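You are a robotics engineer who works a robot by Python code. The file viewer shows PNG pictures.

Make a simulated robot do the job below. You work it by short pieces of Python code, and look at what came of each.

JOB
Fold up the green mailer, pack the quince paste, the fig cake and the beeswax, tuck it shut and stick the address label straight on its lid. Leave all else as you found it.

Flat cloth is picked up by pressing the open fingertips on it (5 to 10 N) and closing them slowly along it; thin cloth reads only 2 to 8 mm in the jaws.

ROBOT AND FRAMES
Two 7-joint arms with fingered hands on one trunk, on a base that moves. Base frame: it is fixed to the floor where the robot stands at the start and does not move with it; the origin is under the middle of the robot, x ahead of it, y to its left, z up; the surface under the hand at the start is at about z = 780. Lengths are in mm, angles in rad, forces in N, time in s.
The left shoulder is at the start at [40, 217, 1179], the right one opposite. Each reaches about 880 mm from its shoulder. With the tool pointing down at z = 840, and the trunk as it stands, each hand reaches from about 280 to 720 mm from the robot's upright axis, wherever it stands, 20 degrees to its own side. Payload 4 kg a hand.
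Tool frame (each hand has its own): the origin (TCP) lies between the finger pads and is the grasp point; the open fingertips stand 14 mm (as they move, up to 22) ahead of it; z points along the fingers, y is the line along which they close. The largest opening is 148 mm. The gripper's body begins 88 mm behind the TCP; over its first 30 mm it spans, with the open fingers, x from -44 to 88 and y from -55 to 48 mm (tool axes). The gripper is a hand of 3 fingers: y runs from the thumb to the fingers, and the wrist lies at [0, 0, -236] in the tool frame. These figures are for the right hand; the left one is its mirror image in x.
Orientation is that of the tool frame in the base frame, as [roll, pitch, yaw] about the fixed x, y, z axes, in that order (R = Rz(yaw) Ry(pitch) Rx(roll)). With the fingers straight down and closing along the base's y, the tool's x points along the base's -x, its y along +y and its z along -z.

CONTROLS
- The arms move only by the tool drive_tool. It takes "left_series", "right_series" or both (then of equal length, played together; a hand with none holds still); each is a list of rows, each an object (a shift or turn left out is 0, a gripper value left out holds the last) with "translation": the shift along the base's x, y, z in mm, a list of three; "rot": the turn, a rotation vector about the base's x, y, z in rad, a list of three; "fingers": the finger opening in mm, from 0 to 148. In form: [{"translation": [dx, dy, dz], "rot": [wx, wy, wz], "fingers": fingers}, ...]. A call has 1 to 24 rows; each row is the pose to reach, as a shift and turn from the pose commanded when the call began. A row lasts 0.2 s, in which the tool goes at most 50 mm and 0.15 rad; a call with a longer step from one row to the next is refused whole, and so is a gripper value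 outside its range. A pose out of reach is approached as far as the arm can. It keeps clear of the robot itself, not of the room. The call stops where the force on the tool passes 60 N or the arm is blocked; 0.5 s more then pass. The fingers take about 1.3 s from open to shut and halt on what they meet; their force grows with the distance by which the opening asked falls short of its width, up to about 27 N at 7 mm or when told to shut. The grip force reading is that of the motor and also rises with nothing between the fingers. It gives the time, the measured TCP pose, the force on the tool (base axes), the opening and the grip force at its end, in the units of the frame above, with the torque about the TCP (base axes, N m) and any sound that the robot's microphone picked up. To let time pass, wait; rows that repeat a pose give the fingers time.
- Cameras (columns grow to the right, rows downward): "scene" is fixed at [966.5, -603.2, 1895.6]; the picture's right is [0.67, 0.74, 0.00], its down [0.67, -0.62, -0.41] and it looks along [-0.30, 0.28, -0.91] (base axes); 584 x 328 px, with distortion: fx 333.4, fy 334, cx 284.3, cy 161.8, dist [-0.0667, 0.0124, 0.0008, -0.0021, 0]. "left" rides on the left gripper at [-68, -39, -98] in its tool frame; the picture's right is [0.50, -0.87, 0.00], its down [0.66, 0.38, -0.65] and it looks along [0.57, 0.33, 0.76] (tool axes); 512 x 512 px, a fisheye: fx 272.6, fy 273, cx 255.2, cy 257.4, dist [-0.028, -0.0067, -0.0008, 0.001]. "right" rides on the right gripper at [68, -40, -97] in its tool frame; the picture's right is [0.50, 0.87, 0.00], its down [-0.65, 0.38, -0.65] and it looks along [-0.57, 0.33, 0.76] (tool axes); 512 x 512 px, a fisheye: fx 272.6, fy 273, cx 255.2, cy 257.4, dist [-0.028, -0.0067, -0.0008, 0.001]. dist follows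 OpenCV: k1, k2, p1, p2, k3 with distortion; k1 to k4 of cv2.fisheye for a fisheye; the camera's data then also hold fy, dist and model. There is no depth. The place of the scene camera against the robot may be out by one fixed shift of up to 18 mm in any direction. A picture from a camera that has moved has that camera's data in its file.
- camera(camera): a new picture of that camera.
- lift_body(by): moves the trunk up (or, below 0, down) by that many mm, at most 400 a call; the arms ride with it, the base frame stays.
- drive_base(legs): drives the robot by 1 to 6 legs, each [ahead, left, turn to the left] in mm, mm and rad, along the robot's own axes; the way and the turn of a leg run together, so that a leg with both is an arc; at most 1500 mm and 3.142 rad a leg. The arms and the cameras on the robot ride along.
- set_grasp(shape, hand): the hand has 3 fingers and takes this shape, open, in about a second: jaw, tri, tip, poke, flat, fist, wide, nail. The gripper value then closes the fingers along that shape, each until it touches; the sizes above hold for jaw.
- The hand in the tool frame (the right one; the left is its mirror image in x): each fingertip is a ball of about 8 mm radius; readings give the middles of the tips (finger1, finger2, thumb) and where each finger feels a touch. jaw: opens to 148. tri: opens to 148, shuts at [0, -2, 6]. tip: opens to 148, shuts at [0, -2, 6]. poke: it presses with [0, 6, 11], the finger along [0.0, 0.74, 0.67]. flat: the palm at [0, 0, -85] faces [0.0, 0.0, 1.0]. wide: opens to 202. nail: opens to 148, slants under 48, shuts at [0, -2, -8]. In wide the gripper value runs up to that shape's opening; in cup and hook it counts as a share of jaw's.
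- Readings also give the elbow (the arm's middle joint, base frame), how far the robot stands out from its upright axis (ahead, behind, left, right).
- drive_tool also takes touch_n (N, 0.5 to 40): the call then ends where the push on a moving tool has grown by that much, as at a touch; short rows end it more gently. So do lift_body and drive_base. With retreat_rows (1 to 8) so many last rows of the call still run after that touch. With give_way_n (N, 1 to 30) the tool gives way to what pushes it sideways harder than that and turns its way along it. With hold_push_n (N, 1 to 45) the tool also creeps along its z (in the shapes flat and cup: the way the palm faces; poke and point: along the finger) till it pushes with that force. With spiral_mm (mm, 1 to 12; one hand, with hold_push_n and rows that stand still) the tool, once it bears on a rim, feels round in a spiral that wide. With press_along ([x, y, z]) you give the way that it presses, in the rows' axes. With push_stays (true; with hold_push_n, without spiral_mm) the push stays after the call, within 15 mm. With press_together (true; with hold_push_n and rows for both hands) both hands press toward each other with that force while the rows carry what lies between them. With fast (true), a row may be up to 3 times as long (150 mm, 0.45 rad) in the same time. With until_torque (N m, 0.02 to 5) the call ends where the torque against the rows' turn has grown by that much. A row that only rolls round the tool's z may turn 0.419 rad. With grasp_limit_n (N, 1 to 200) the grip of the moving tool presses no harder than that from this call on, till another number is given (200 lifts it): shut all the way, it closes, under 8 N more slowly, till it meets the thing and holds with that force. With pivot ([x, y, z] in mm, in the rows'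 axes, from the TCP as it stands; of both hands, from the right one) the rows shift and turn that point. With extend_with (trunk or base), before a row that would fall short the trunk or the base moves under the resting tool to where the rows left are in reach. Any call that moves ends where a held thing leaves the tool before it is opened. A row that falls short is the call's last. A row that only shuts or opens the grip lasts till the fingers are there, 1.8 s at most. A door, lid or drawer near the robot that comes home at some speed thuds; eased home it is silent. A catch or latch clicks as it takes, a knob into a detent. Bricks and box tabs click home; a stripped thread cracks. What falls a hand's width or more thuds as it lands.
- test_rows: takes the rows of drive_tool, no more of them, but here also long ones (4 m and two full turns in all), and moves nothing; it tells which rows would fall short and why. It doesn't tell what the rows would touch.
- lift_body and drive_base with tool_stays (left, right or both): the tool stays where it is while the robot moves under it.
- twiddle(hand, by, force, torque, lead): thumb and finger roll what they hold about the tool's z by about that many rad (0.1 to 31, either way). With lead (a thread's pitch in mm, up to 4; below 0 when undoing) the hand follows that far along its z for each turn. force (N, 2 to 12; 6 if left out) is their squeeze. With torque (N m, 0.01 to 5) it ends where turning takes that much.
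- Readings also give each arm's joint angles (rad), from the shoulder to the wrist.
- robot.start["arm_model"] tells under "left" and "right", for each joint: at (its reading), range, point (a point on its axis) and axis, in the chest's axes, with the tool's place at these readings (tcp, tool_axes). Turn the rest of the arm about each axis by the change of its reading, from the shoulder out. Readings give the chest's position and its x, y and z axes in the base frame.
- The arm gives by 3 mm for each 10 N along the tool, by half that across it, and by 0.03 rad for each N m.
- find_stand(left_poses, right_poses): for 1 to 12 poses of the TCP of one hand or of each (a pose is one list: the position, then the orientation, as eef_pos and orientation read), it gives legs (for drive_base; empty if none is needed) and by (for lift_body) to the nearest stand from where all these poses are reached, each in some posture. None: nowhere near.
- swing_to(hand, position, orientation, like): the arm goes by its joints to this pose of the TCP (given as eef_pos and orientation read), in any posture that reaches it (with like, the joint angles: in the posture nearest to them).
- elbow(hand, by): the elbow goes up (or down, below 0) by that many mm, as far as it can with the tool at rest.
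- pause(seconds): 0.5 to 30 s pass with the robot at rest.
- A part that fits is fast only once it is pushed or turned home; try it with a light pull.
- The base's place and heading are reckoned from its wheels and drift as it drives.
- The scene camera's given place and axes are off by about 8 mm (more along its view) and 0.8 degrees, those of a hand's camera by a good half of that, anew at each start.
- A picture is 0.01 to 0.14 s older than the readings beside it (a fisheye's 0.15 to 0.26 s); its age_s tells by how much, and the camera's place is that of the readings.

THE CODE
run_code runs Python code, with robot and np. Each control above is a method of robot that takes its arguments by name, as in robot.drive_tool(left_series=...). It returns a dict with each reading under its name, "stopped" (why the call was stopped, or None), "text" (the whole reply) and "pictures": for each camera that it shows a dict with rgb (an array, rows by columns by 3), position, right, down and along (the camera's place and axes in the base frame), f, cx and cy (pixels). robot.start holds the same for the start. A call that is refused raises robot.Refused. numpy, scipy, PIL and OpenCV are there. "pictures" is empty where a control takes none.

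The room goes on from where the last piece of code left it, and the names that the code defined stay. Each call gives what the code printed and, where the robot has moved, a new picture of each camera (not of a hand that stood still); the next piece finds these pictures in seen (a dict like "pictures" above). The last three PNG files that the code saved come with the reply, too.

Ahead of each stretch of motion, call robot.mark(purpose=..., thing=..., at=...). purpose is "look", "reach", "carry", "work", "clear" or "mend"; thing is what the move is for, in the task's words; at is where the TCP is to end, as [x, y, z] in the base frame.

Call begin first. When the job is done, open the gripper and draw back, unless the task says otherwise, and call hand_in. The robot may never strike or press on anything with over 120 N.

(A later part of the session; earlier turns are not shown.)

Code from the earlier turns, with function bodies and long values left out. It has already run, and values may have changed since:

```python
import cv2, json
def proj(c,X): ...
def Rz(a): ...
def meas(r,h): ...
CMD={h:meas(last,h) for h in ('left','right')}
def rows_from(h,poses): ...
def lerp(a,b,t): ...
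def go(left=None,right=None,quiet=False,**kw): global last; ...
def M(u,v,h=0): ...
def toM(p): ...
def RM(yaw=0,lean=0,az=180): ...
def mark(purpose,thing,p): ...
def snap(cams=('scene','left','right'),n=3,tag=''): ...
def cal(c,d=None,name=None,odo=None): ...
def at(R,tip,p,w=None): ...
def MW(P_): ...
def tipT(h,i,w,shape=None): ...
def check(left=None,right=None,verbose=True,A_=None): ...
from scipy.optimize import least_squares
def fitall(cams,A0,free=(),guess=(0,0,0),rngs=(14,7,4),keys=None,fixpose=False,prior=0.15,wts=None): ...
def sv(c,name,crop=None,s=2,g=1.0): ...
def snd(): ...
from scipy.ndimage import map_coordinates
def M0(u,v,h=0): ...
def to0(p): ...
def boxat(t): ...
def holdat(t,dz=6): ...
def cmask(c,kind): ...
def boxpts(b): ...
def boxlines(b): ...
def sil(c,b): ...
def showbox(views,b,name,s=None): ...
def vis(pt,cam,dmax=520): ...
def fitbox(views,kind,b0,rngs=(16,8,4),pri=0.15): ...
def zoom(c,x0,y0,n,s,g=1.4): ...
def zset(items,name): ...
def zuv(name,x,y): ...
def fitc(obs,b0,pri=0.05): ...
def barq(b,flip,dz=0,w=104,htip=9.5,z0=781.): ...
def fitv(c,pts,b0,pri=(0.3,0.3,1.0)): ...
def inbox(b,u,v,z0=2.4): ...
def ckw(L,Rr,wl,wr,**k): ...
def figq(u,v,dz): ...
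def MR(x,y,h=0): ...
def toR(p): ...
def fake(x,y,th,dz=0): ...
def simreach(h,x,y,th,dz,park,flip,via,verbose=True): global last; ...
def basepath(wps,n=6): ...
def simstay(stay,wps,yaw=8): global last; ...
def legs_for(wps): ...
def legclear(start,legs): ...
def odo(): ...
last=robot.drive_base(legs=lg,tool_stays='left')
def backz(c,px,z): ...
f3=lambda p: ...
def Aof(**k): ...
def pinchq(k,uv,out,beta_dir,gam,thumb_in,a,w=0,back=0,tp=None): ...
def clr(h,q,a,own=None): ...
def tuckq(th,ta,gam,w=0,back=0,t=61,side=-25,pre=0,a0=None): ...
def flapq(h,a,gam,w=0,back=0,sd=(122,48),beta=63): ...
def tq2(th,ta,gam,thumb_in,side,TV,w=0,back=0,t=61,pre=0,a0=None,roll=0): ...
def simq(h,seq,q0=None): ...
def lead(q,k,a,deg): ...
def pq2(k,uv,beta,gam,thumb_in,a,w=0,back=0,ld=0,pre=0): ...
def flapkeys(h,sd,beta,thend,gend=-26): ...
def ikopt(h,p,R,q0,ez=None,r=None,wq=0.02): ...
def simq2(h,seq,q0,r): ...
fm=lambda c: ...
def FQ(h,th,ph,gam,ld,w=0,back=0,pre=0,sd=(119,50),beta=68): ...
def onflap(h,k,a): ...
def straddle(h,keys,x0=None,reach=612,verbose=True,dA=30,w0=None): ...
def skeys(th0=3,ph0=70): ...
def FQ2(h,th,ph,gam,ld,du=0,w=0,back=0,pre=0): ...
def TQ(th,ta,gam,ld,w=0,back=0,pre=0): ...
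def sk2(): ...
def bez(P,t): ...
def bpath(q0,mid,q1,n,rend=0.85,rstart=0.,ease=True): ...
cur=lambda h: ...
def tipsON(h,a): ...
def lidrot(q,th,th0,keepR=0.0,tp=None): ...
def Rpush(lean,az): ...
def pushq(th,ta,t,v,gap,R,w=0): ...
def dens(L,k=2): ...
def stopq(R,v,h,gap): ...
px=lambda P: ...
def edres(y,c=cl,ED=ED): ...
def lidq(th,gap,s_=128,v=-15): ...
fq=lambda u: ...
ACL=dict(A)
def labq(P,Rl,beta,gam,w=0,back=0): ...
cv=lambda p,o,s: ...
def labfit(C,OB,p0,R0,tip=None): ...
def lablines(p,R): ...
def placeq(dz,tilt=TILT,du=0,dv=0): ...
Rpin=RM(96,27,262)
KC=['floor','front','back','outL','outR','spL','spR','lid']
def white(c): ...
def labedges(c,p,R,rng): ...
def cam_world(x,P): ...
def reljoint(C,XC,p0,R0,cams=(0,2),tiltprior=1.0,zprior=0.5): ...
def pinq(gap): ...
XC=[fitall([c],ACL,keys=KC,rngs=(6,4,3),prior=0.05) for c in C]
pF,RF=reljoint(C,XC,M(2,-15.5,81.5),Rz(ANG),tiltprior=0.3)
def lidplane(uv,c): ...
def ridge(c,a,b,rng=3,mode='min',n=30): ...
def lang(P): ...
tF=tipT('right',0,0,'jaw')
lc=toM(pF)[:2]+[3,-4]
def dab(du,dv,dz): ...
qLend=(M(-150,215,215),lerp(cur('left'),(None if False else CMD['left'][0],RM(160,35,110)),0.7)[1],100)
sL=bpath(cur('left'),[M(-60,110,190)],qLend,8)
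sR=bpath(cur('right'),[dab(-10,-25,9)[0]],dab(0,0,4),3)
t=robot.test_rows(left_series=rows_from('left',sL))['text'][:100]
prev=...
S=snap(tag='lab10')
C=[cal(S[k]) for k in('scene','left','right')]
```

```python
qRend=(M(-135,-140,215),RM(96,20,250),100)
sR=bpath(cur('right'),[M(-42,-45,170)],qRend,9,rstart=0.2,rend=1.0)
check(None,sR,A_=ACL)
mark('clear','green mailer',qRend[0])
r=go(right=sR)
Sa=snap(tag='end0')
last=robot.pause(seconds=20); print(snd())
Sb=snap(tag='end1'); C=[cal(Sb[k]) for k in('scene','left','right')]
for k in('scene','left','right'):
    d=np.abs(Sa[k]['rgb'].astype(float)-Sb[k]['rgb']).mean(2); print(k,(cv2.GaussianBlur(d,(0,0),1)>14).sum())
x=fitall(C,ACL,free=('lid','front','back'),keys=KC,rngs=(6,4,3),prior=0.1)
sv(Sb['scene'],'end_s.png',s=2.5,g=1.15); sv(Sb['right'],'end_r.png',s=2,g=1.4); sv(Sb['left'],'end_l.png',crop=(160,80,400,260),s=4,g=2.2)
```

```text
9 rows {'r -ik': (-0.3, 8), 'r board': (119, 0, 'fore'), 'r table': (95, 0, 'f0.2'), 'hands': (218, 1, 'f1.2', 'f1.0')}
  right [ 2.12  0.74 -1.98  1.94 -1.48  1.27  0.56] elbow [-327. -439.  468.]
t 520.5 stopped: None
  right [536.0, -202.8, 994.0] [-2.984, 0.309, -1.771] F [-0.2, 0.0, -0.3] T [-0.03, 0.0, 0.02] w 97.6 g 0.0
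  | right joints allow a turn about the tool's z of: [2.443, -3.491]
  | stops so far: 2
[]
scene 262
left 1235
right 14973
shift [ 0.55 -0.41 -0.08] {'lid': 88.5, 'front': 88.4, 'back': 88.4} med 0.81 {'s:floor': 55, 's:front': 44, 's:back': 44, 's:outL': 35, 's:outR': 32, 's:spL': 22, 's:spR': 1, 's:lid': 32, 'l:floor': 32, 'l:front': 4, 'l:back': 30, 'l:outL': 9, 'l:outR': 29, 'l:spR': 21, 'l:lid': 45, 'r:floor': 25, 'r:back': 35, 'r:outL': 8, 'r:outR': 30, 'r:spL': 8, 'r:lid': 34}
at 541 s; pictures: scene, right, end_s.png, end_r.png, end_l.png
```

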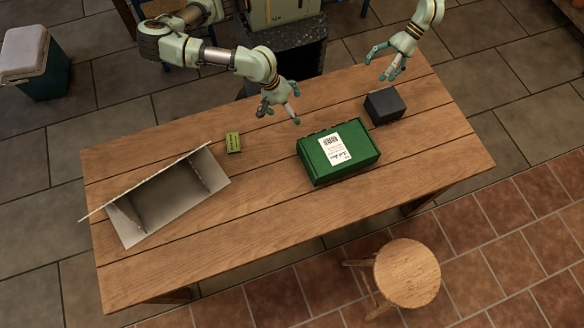

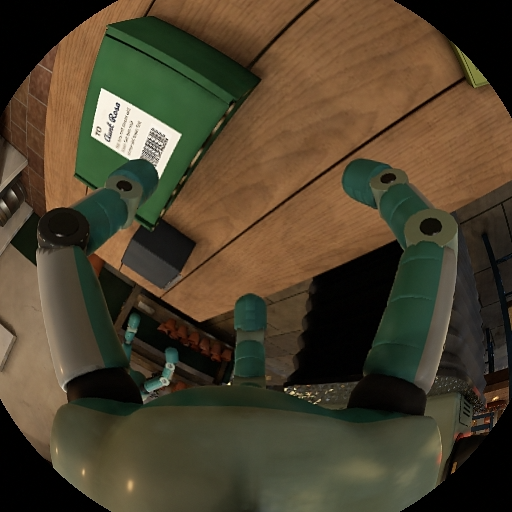

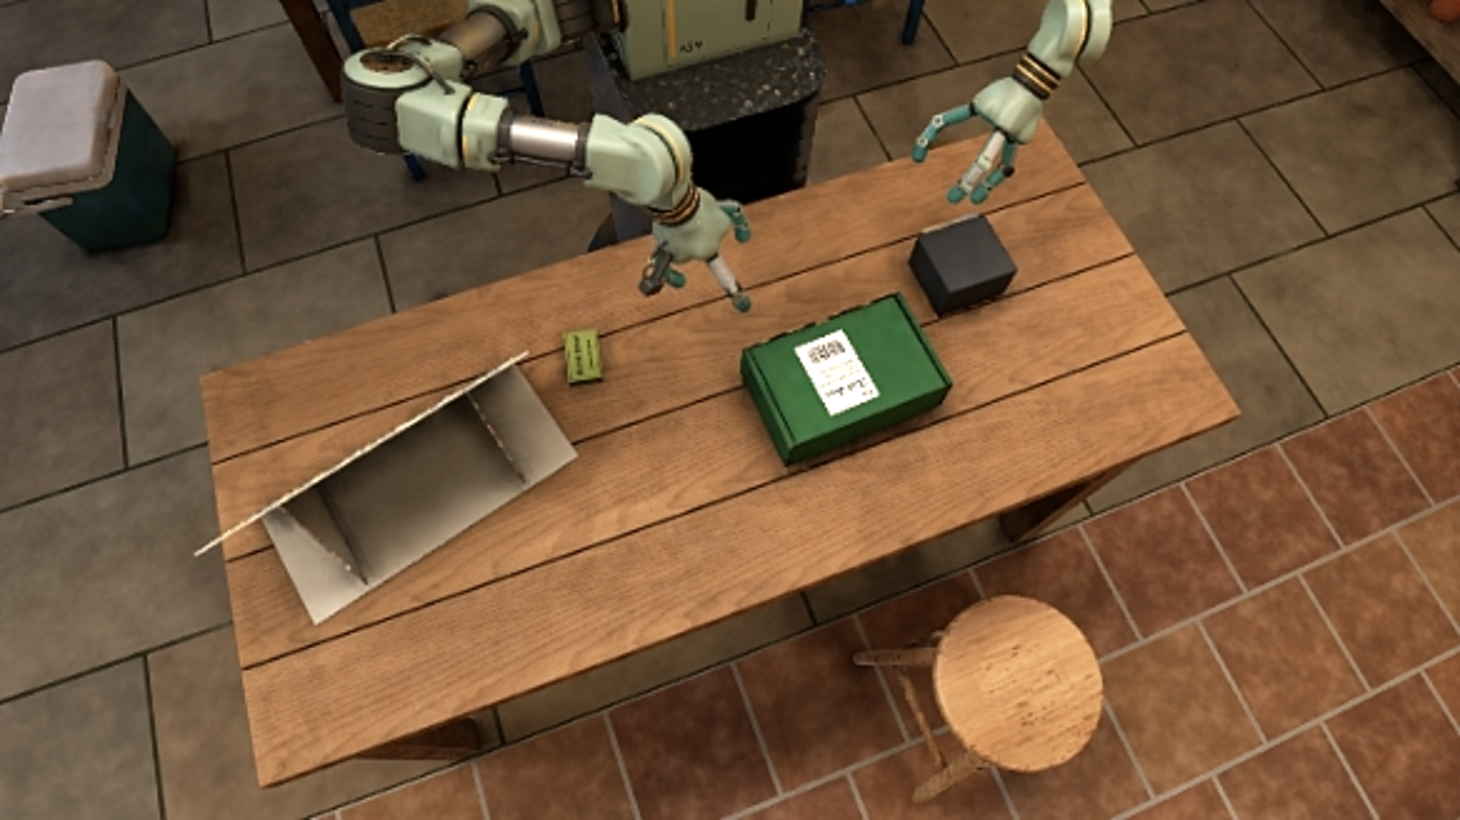

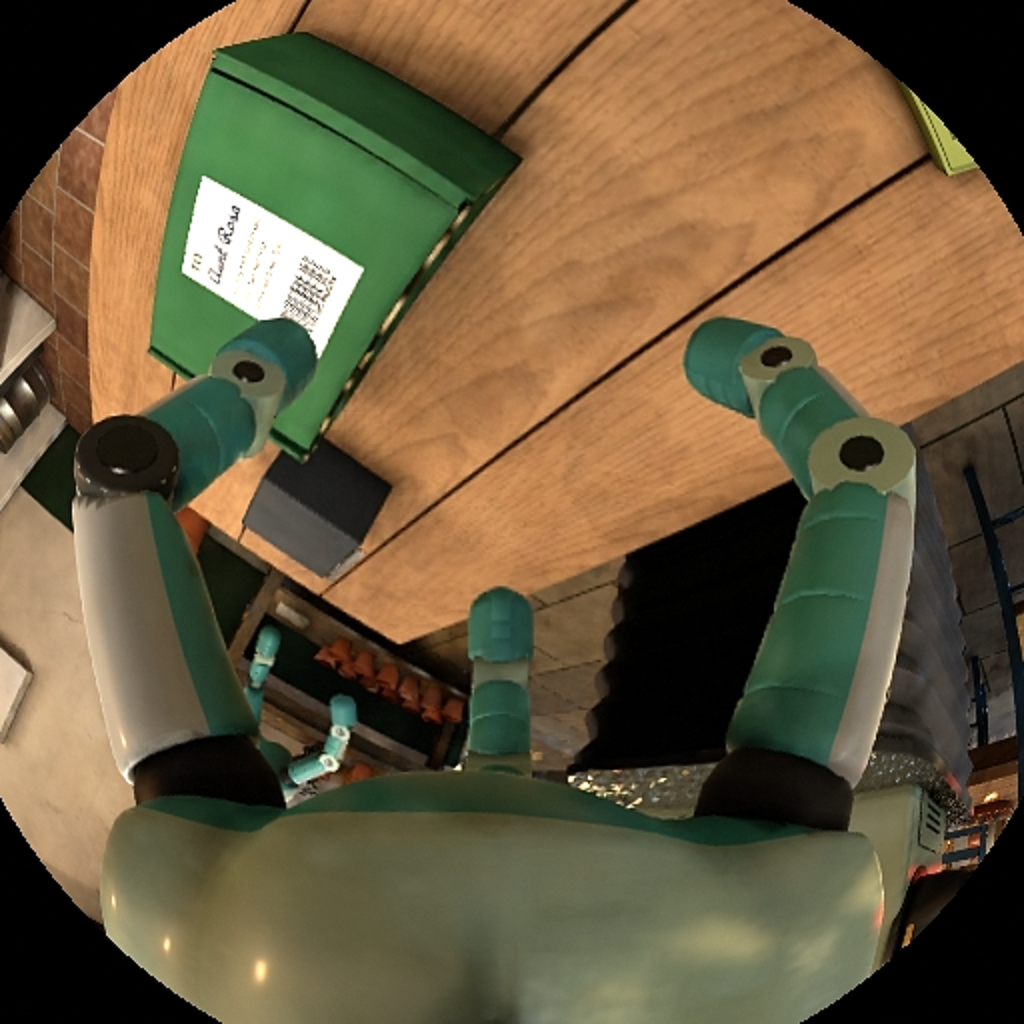

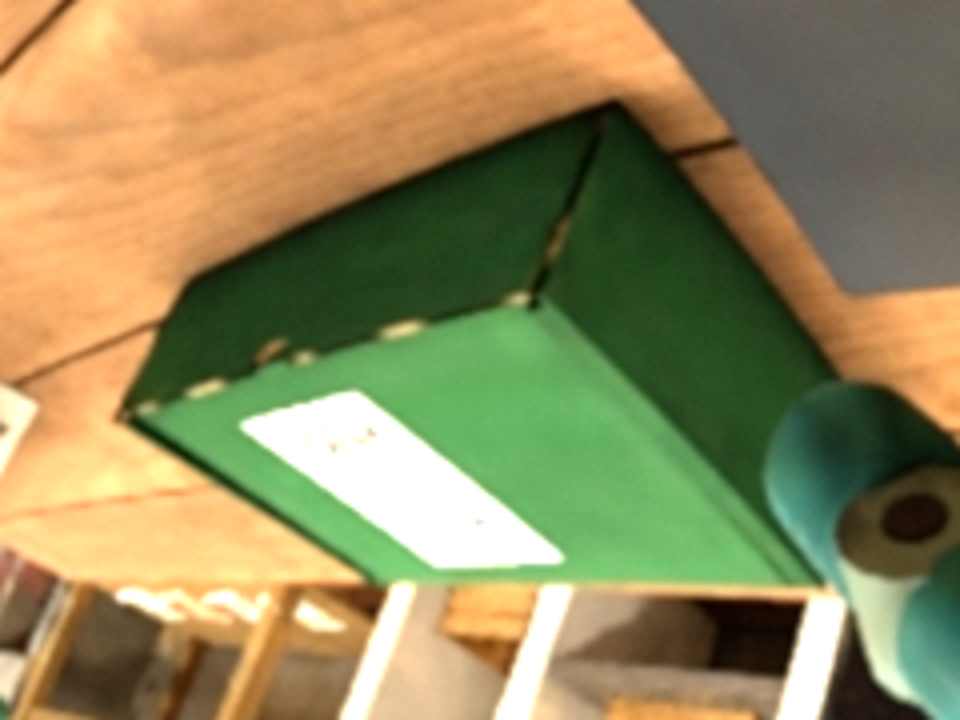

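```python
from PIL import Image
def grab():
    out={}
    for c in ['scene','left','right']:
        r=robot.camera(camera=c)
        out[c]=r['pictures'][c]
    return out
A_=grab()
r=robot.pause(seconds=10)
B_=grab()
for c in A_:
    d=np.abs(A_[c]['rgb'].astype(int)-B_[c]['rgb'].astype(int)).max(axis=2)
    print(c,(d>30).sum(), np.round(A_[c]['position'],1), np.round(B_[c]['position'],1))
Image.fromarray(B_['scene']['rgb']).resize((1752,984),Image.LANCZOS).save('fin_scene.png')
Image.fromarray(np.hstack([A_['left']['rgb'],B_['left']['rgb']])).resize((2048,1024),Image.LANCZOS).save('fin_left.png')
Image.fromarray(np.hstack([A_['right']['rgb'],B_['right']['rgb']])).resize((2048,1024),Image.LANCZOS).save('fin_right.png')
print(r['text'])
```

```text
scene 0 [ 966.5 -603.2 1895.6] [ 966.5 -603.2 1895.6]
left 47 [ 609.1  255.7 1023.6] [ 609.1  255.6 1023.5]
right 143 [ 541.6 -301.6 1070.6] [ 541.6 -301.6 1070.6]
time_s: 550.5
left_eef_pos: [643.9, 138.3, 996.7]
left_orientation: [2.463, -0.323, -0.427]
left_wrist_force: [0.2, 0.0, 0.2]
left_mean force: [0.04, 0.02, 0.08]
left_ft_torque: [-0.01, 0.01, 0.01]
left_width: 98.9
left_grip_force: 0.0
left_shape: jaw
left_fingertips: [[-49.9, 29.2, 6.5], [50.7, 28.7, 6.0], [0.6, -57.8, 5.4]]
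left_joint angles: [1.367, 1.234, -1.086, 2.087, -1.593, 1.381, 1.848]
left_elbow: [531.5, 541.1, 1089.7]
right_eef_pos: [536.1, -202.5, 994.1]
right_orientation: [-2.986, 0.309, -1.771]
right_wrist_force: [-0.3, -0.1, -0.4]
right_mean force: [0.05, -0.03, 0.09]
right_ft_torque: [0.01, 0.02, -0.03]
right_width: 98.8
right_grip_force: 0.1
right_shape: jaw
right_fingertips: [[49.3, 29.7, 5.8], [-49.9, 28.4, 6.0], [-0.1, -58.2, 6.4]]
right_joint angles: [2.119, 0.75, -1.958, 1.965, -1.503, 1.281, 0.579]
right_elbow: [257.1, -424.5, 1247.7]
trunk travel left (down, up): [-275.0, 231.0]
robot x, y, heading: [149.5, 95.0, -0.384]
stands out: [544.0, 276.0, 627.0, 518.0]
chest position: [157.0, 93.6, 1105.8]
chest axes: [[0.9286, -0.3711, -0.0039], [0.3711, 0.9286, -0.0007], [0.0038, -0.0008, 1.0]]
stops so far: 2
at 551 s; pictures: scene, fin_scene.png
```

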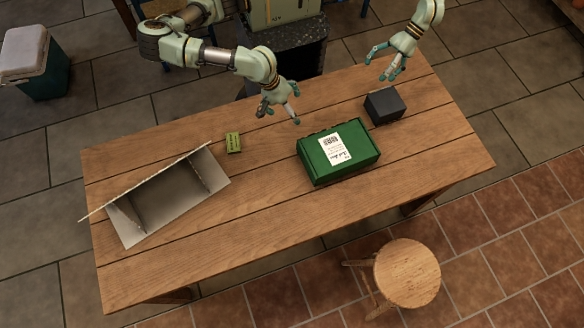

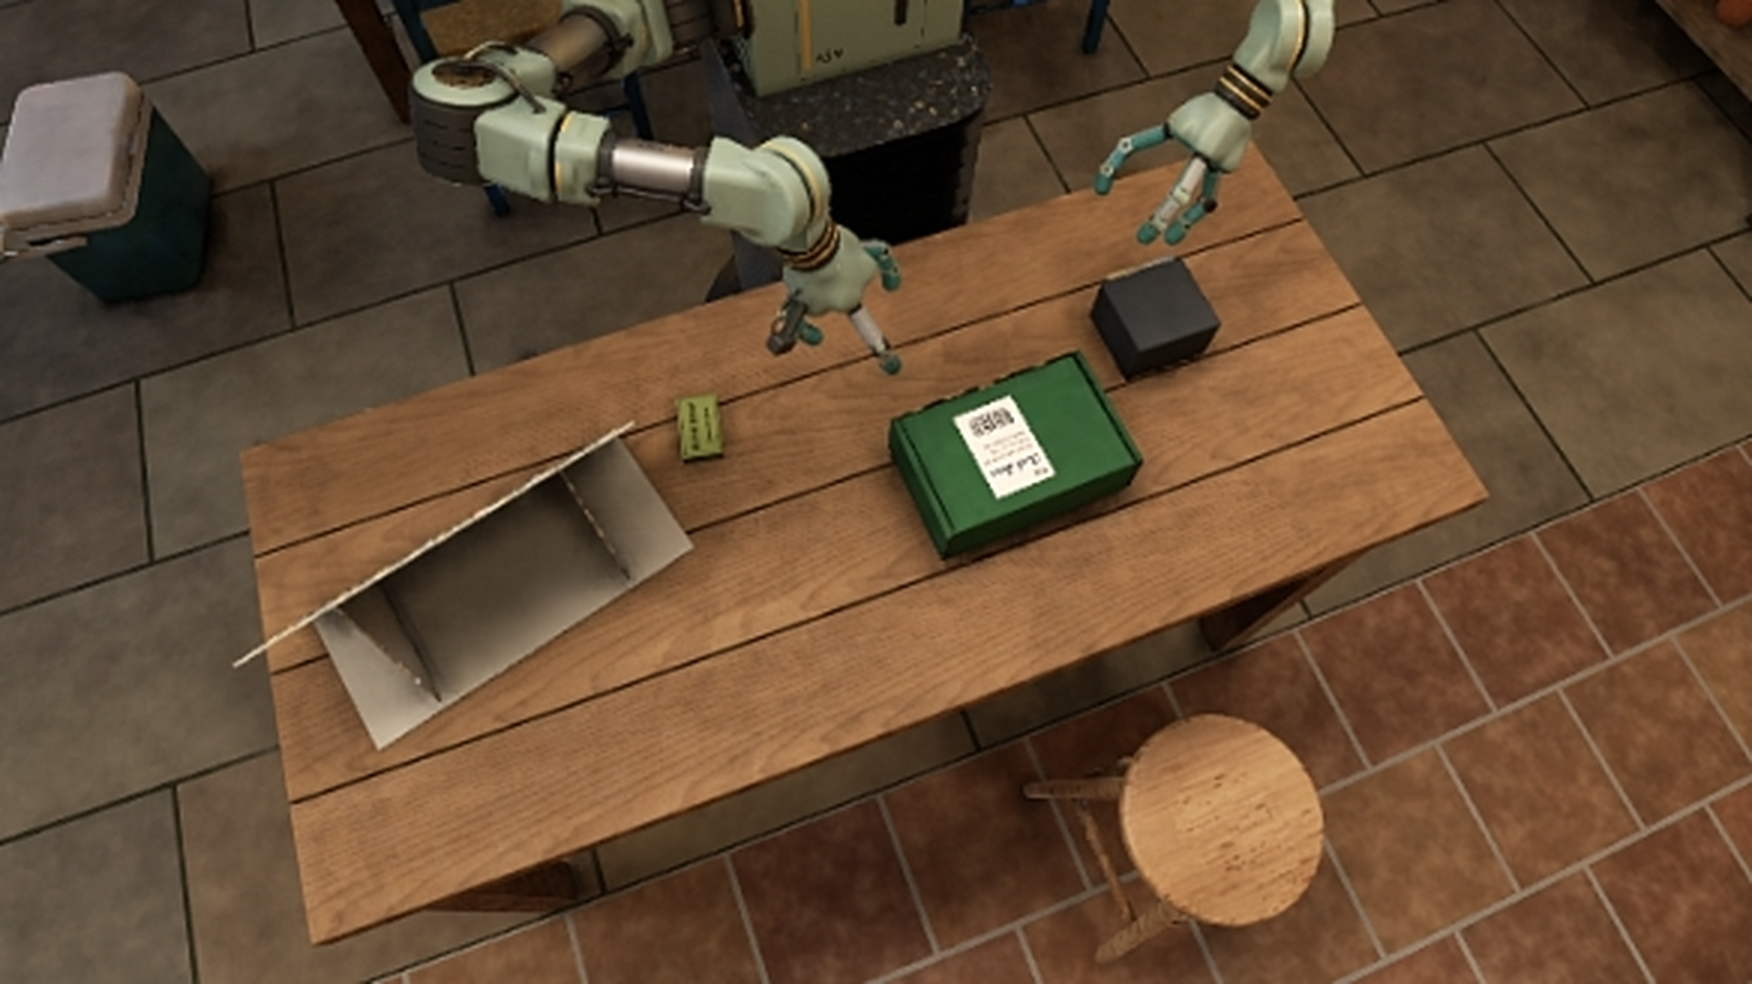

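```python
Image.fromarray(B_['left']['rgb']).resize((1280,1280),Image.LANCZOS).save('fl.png')
Image.fromarray(B_['right']['rgb']).resize((1280,1280),Image.LANCZOS).save('fr.png')
s0=robot.start['pictures']['scene']['rgb']
Image.fromarray(np.vstack([s0,B_['scene']['rgb']])).resize((1168,1312),Image.LANCZOS).save('cmp.png')
```

```text
at 551 s; pictures: fl.png, fr.png, cmp.png
```

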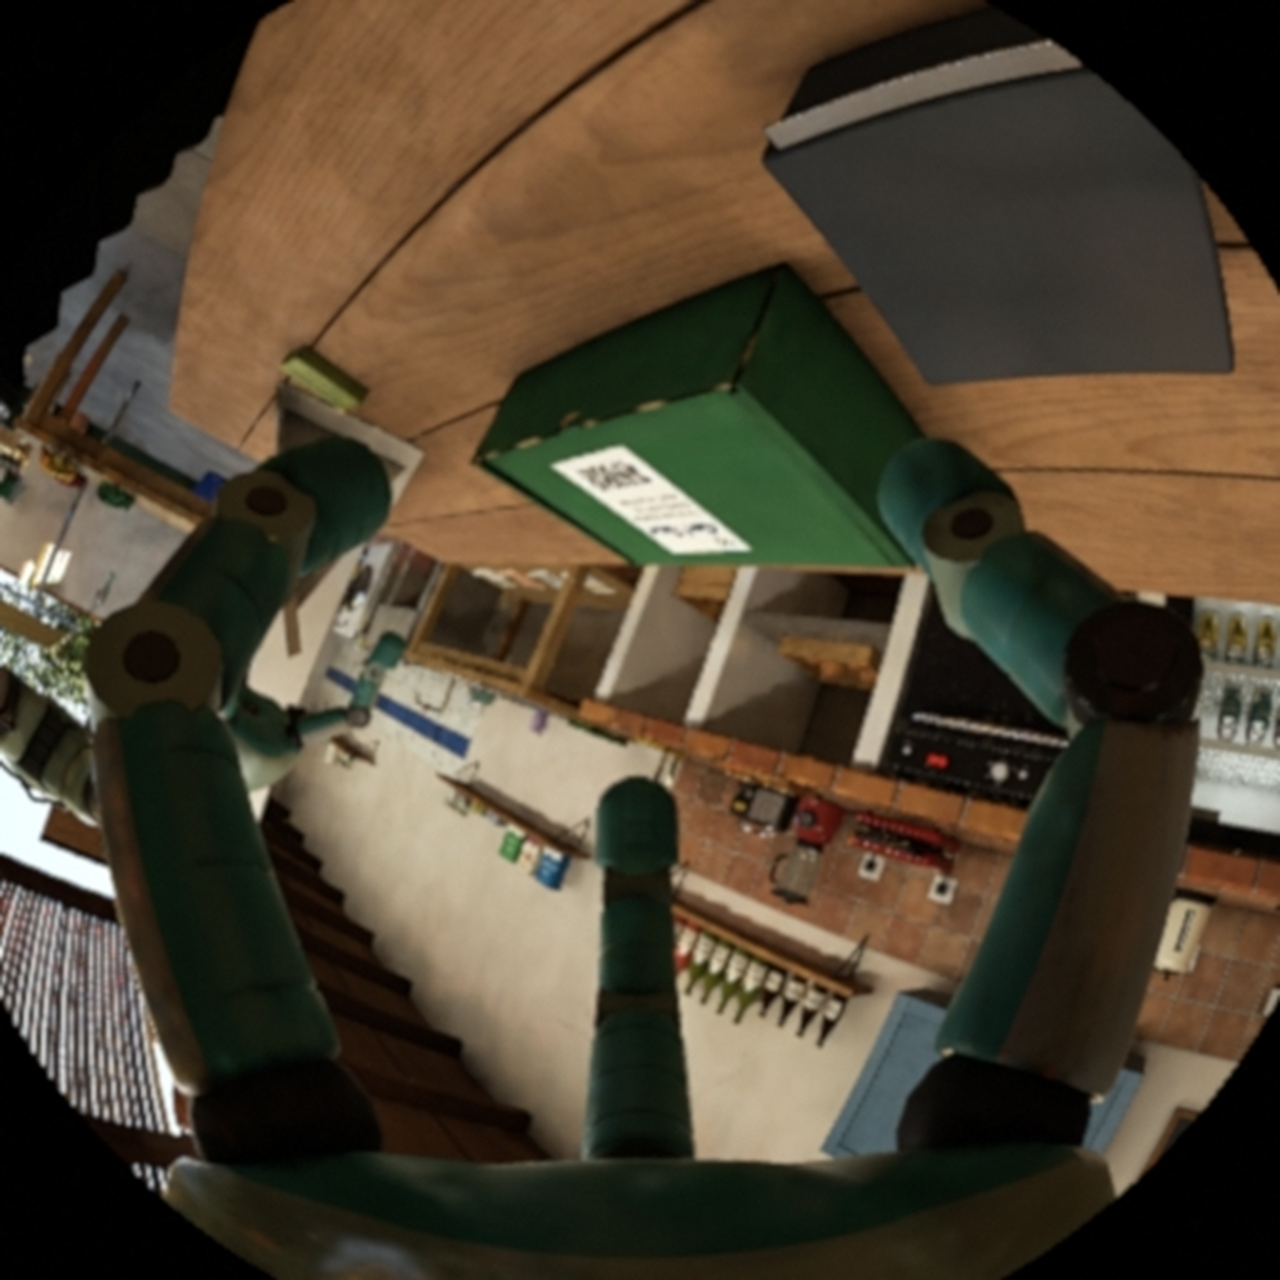

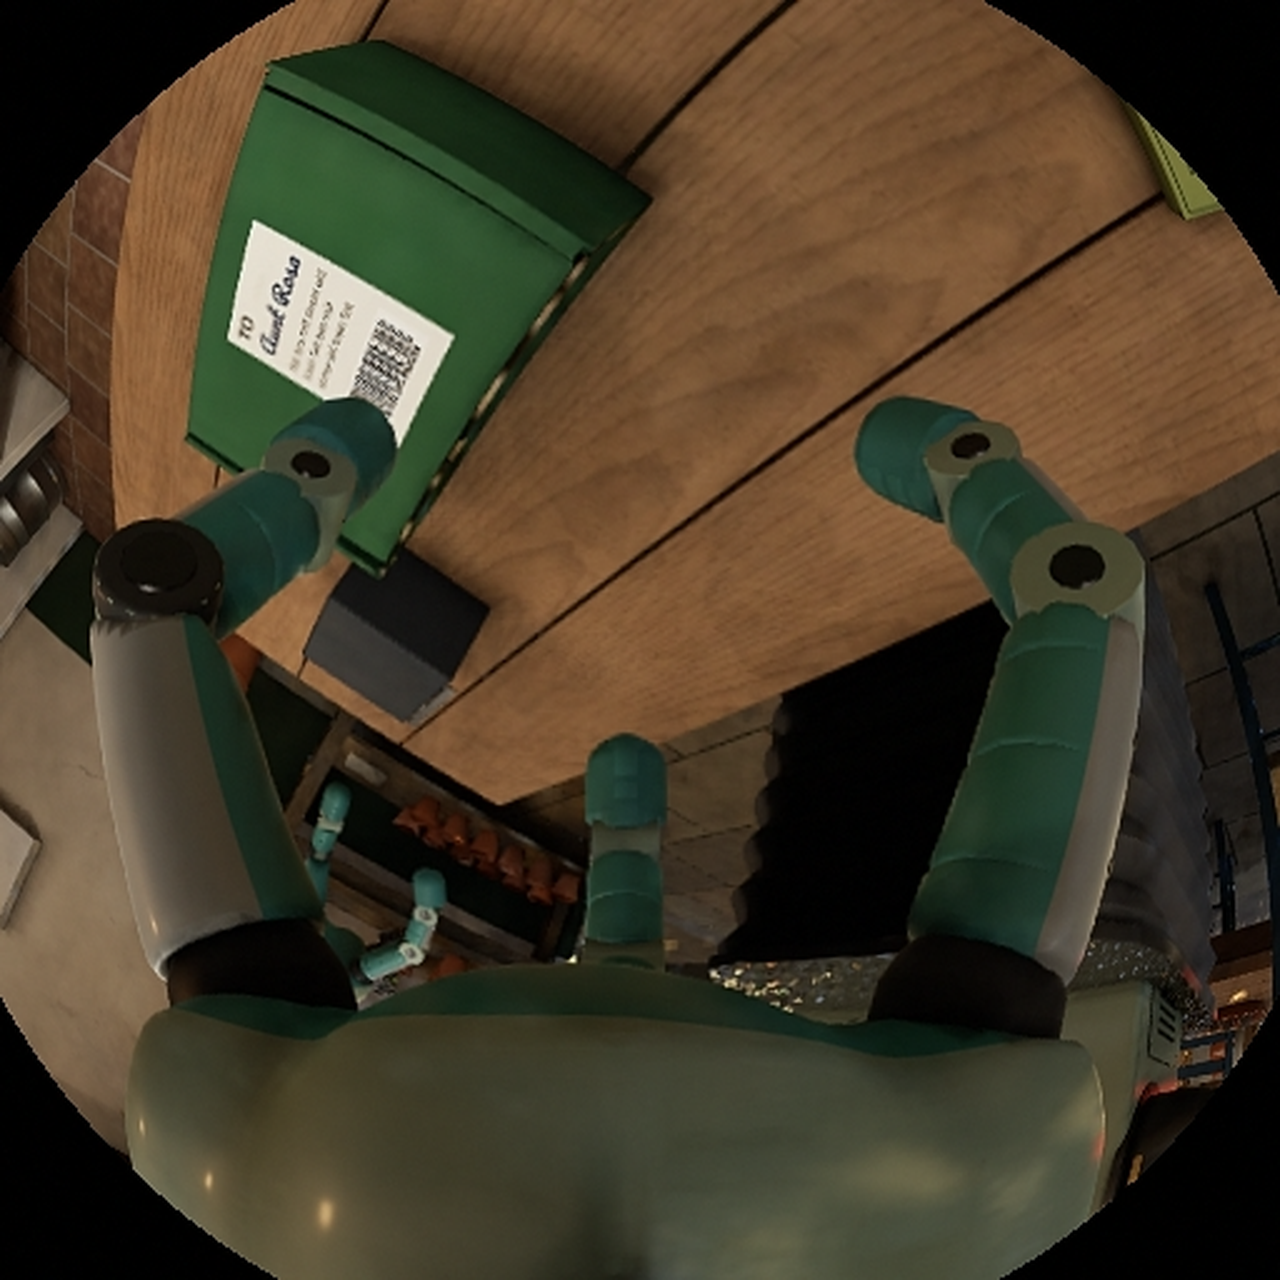

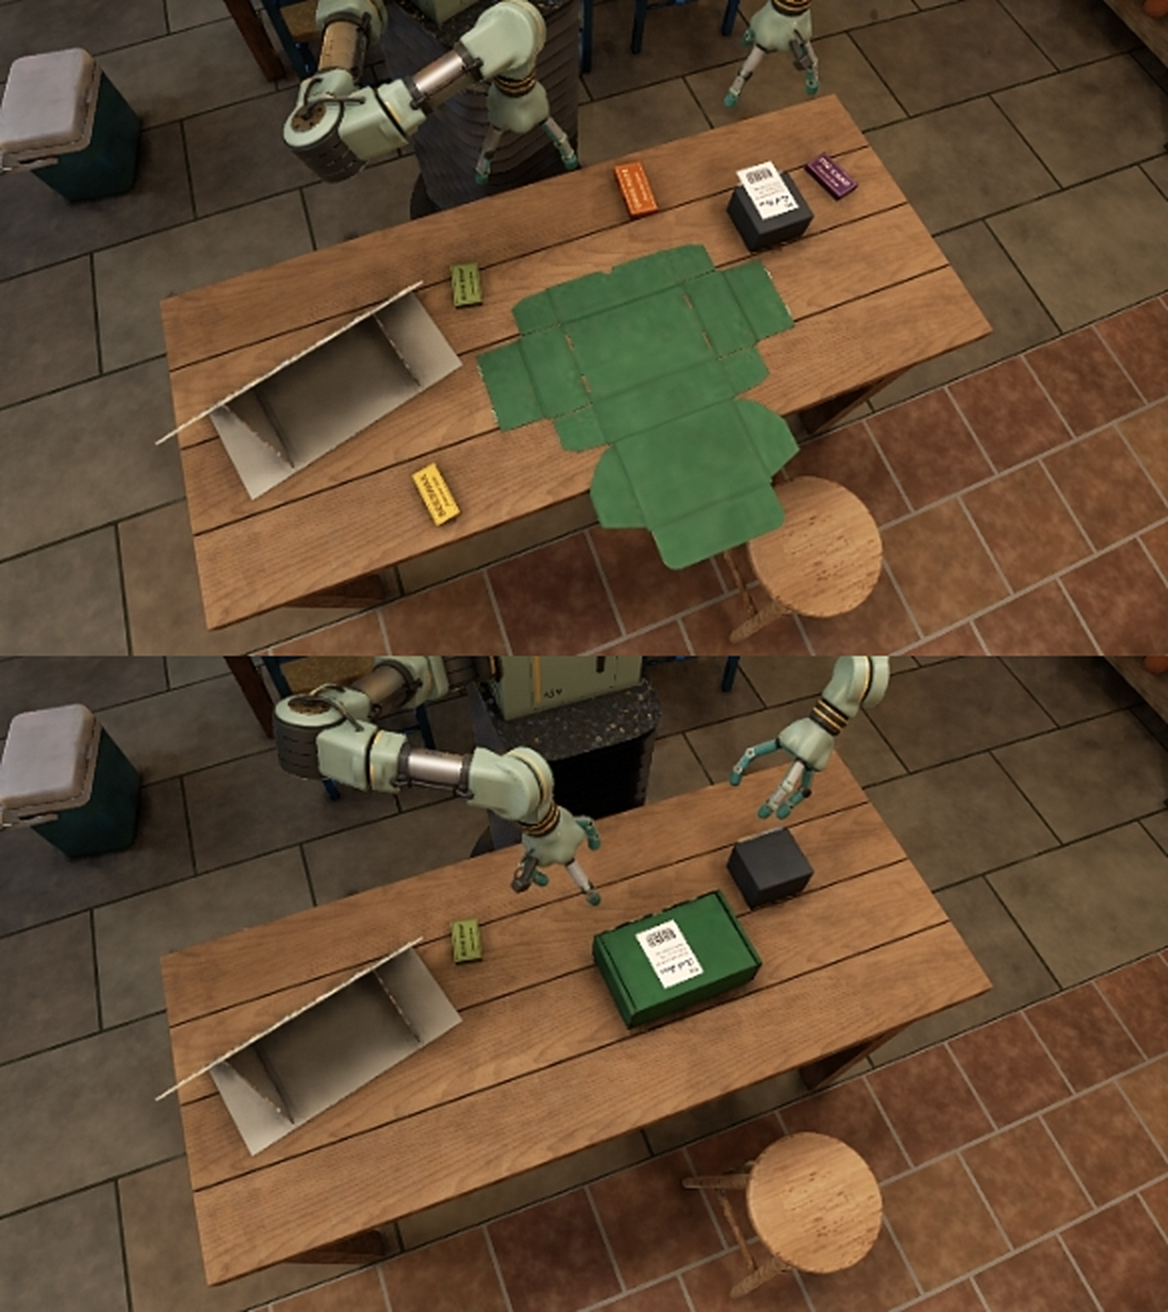

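Request:
hand_in()

```text
Handed in.
```

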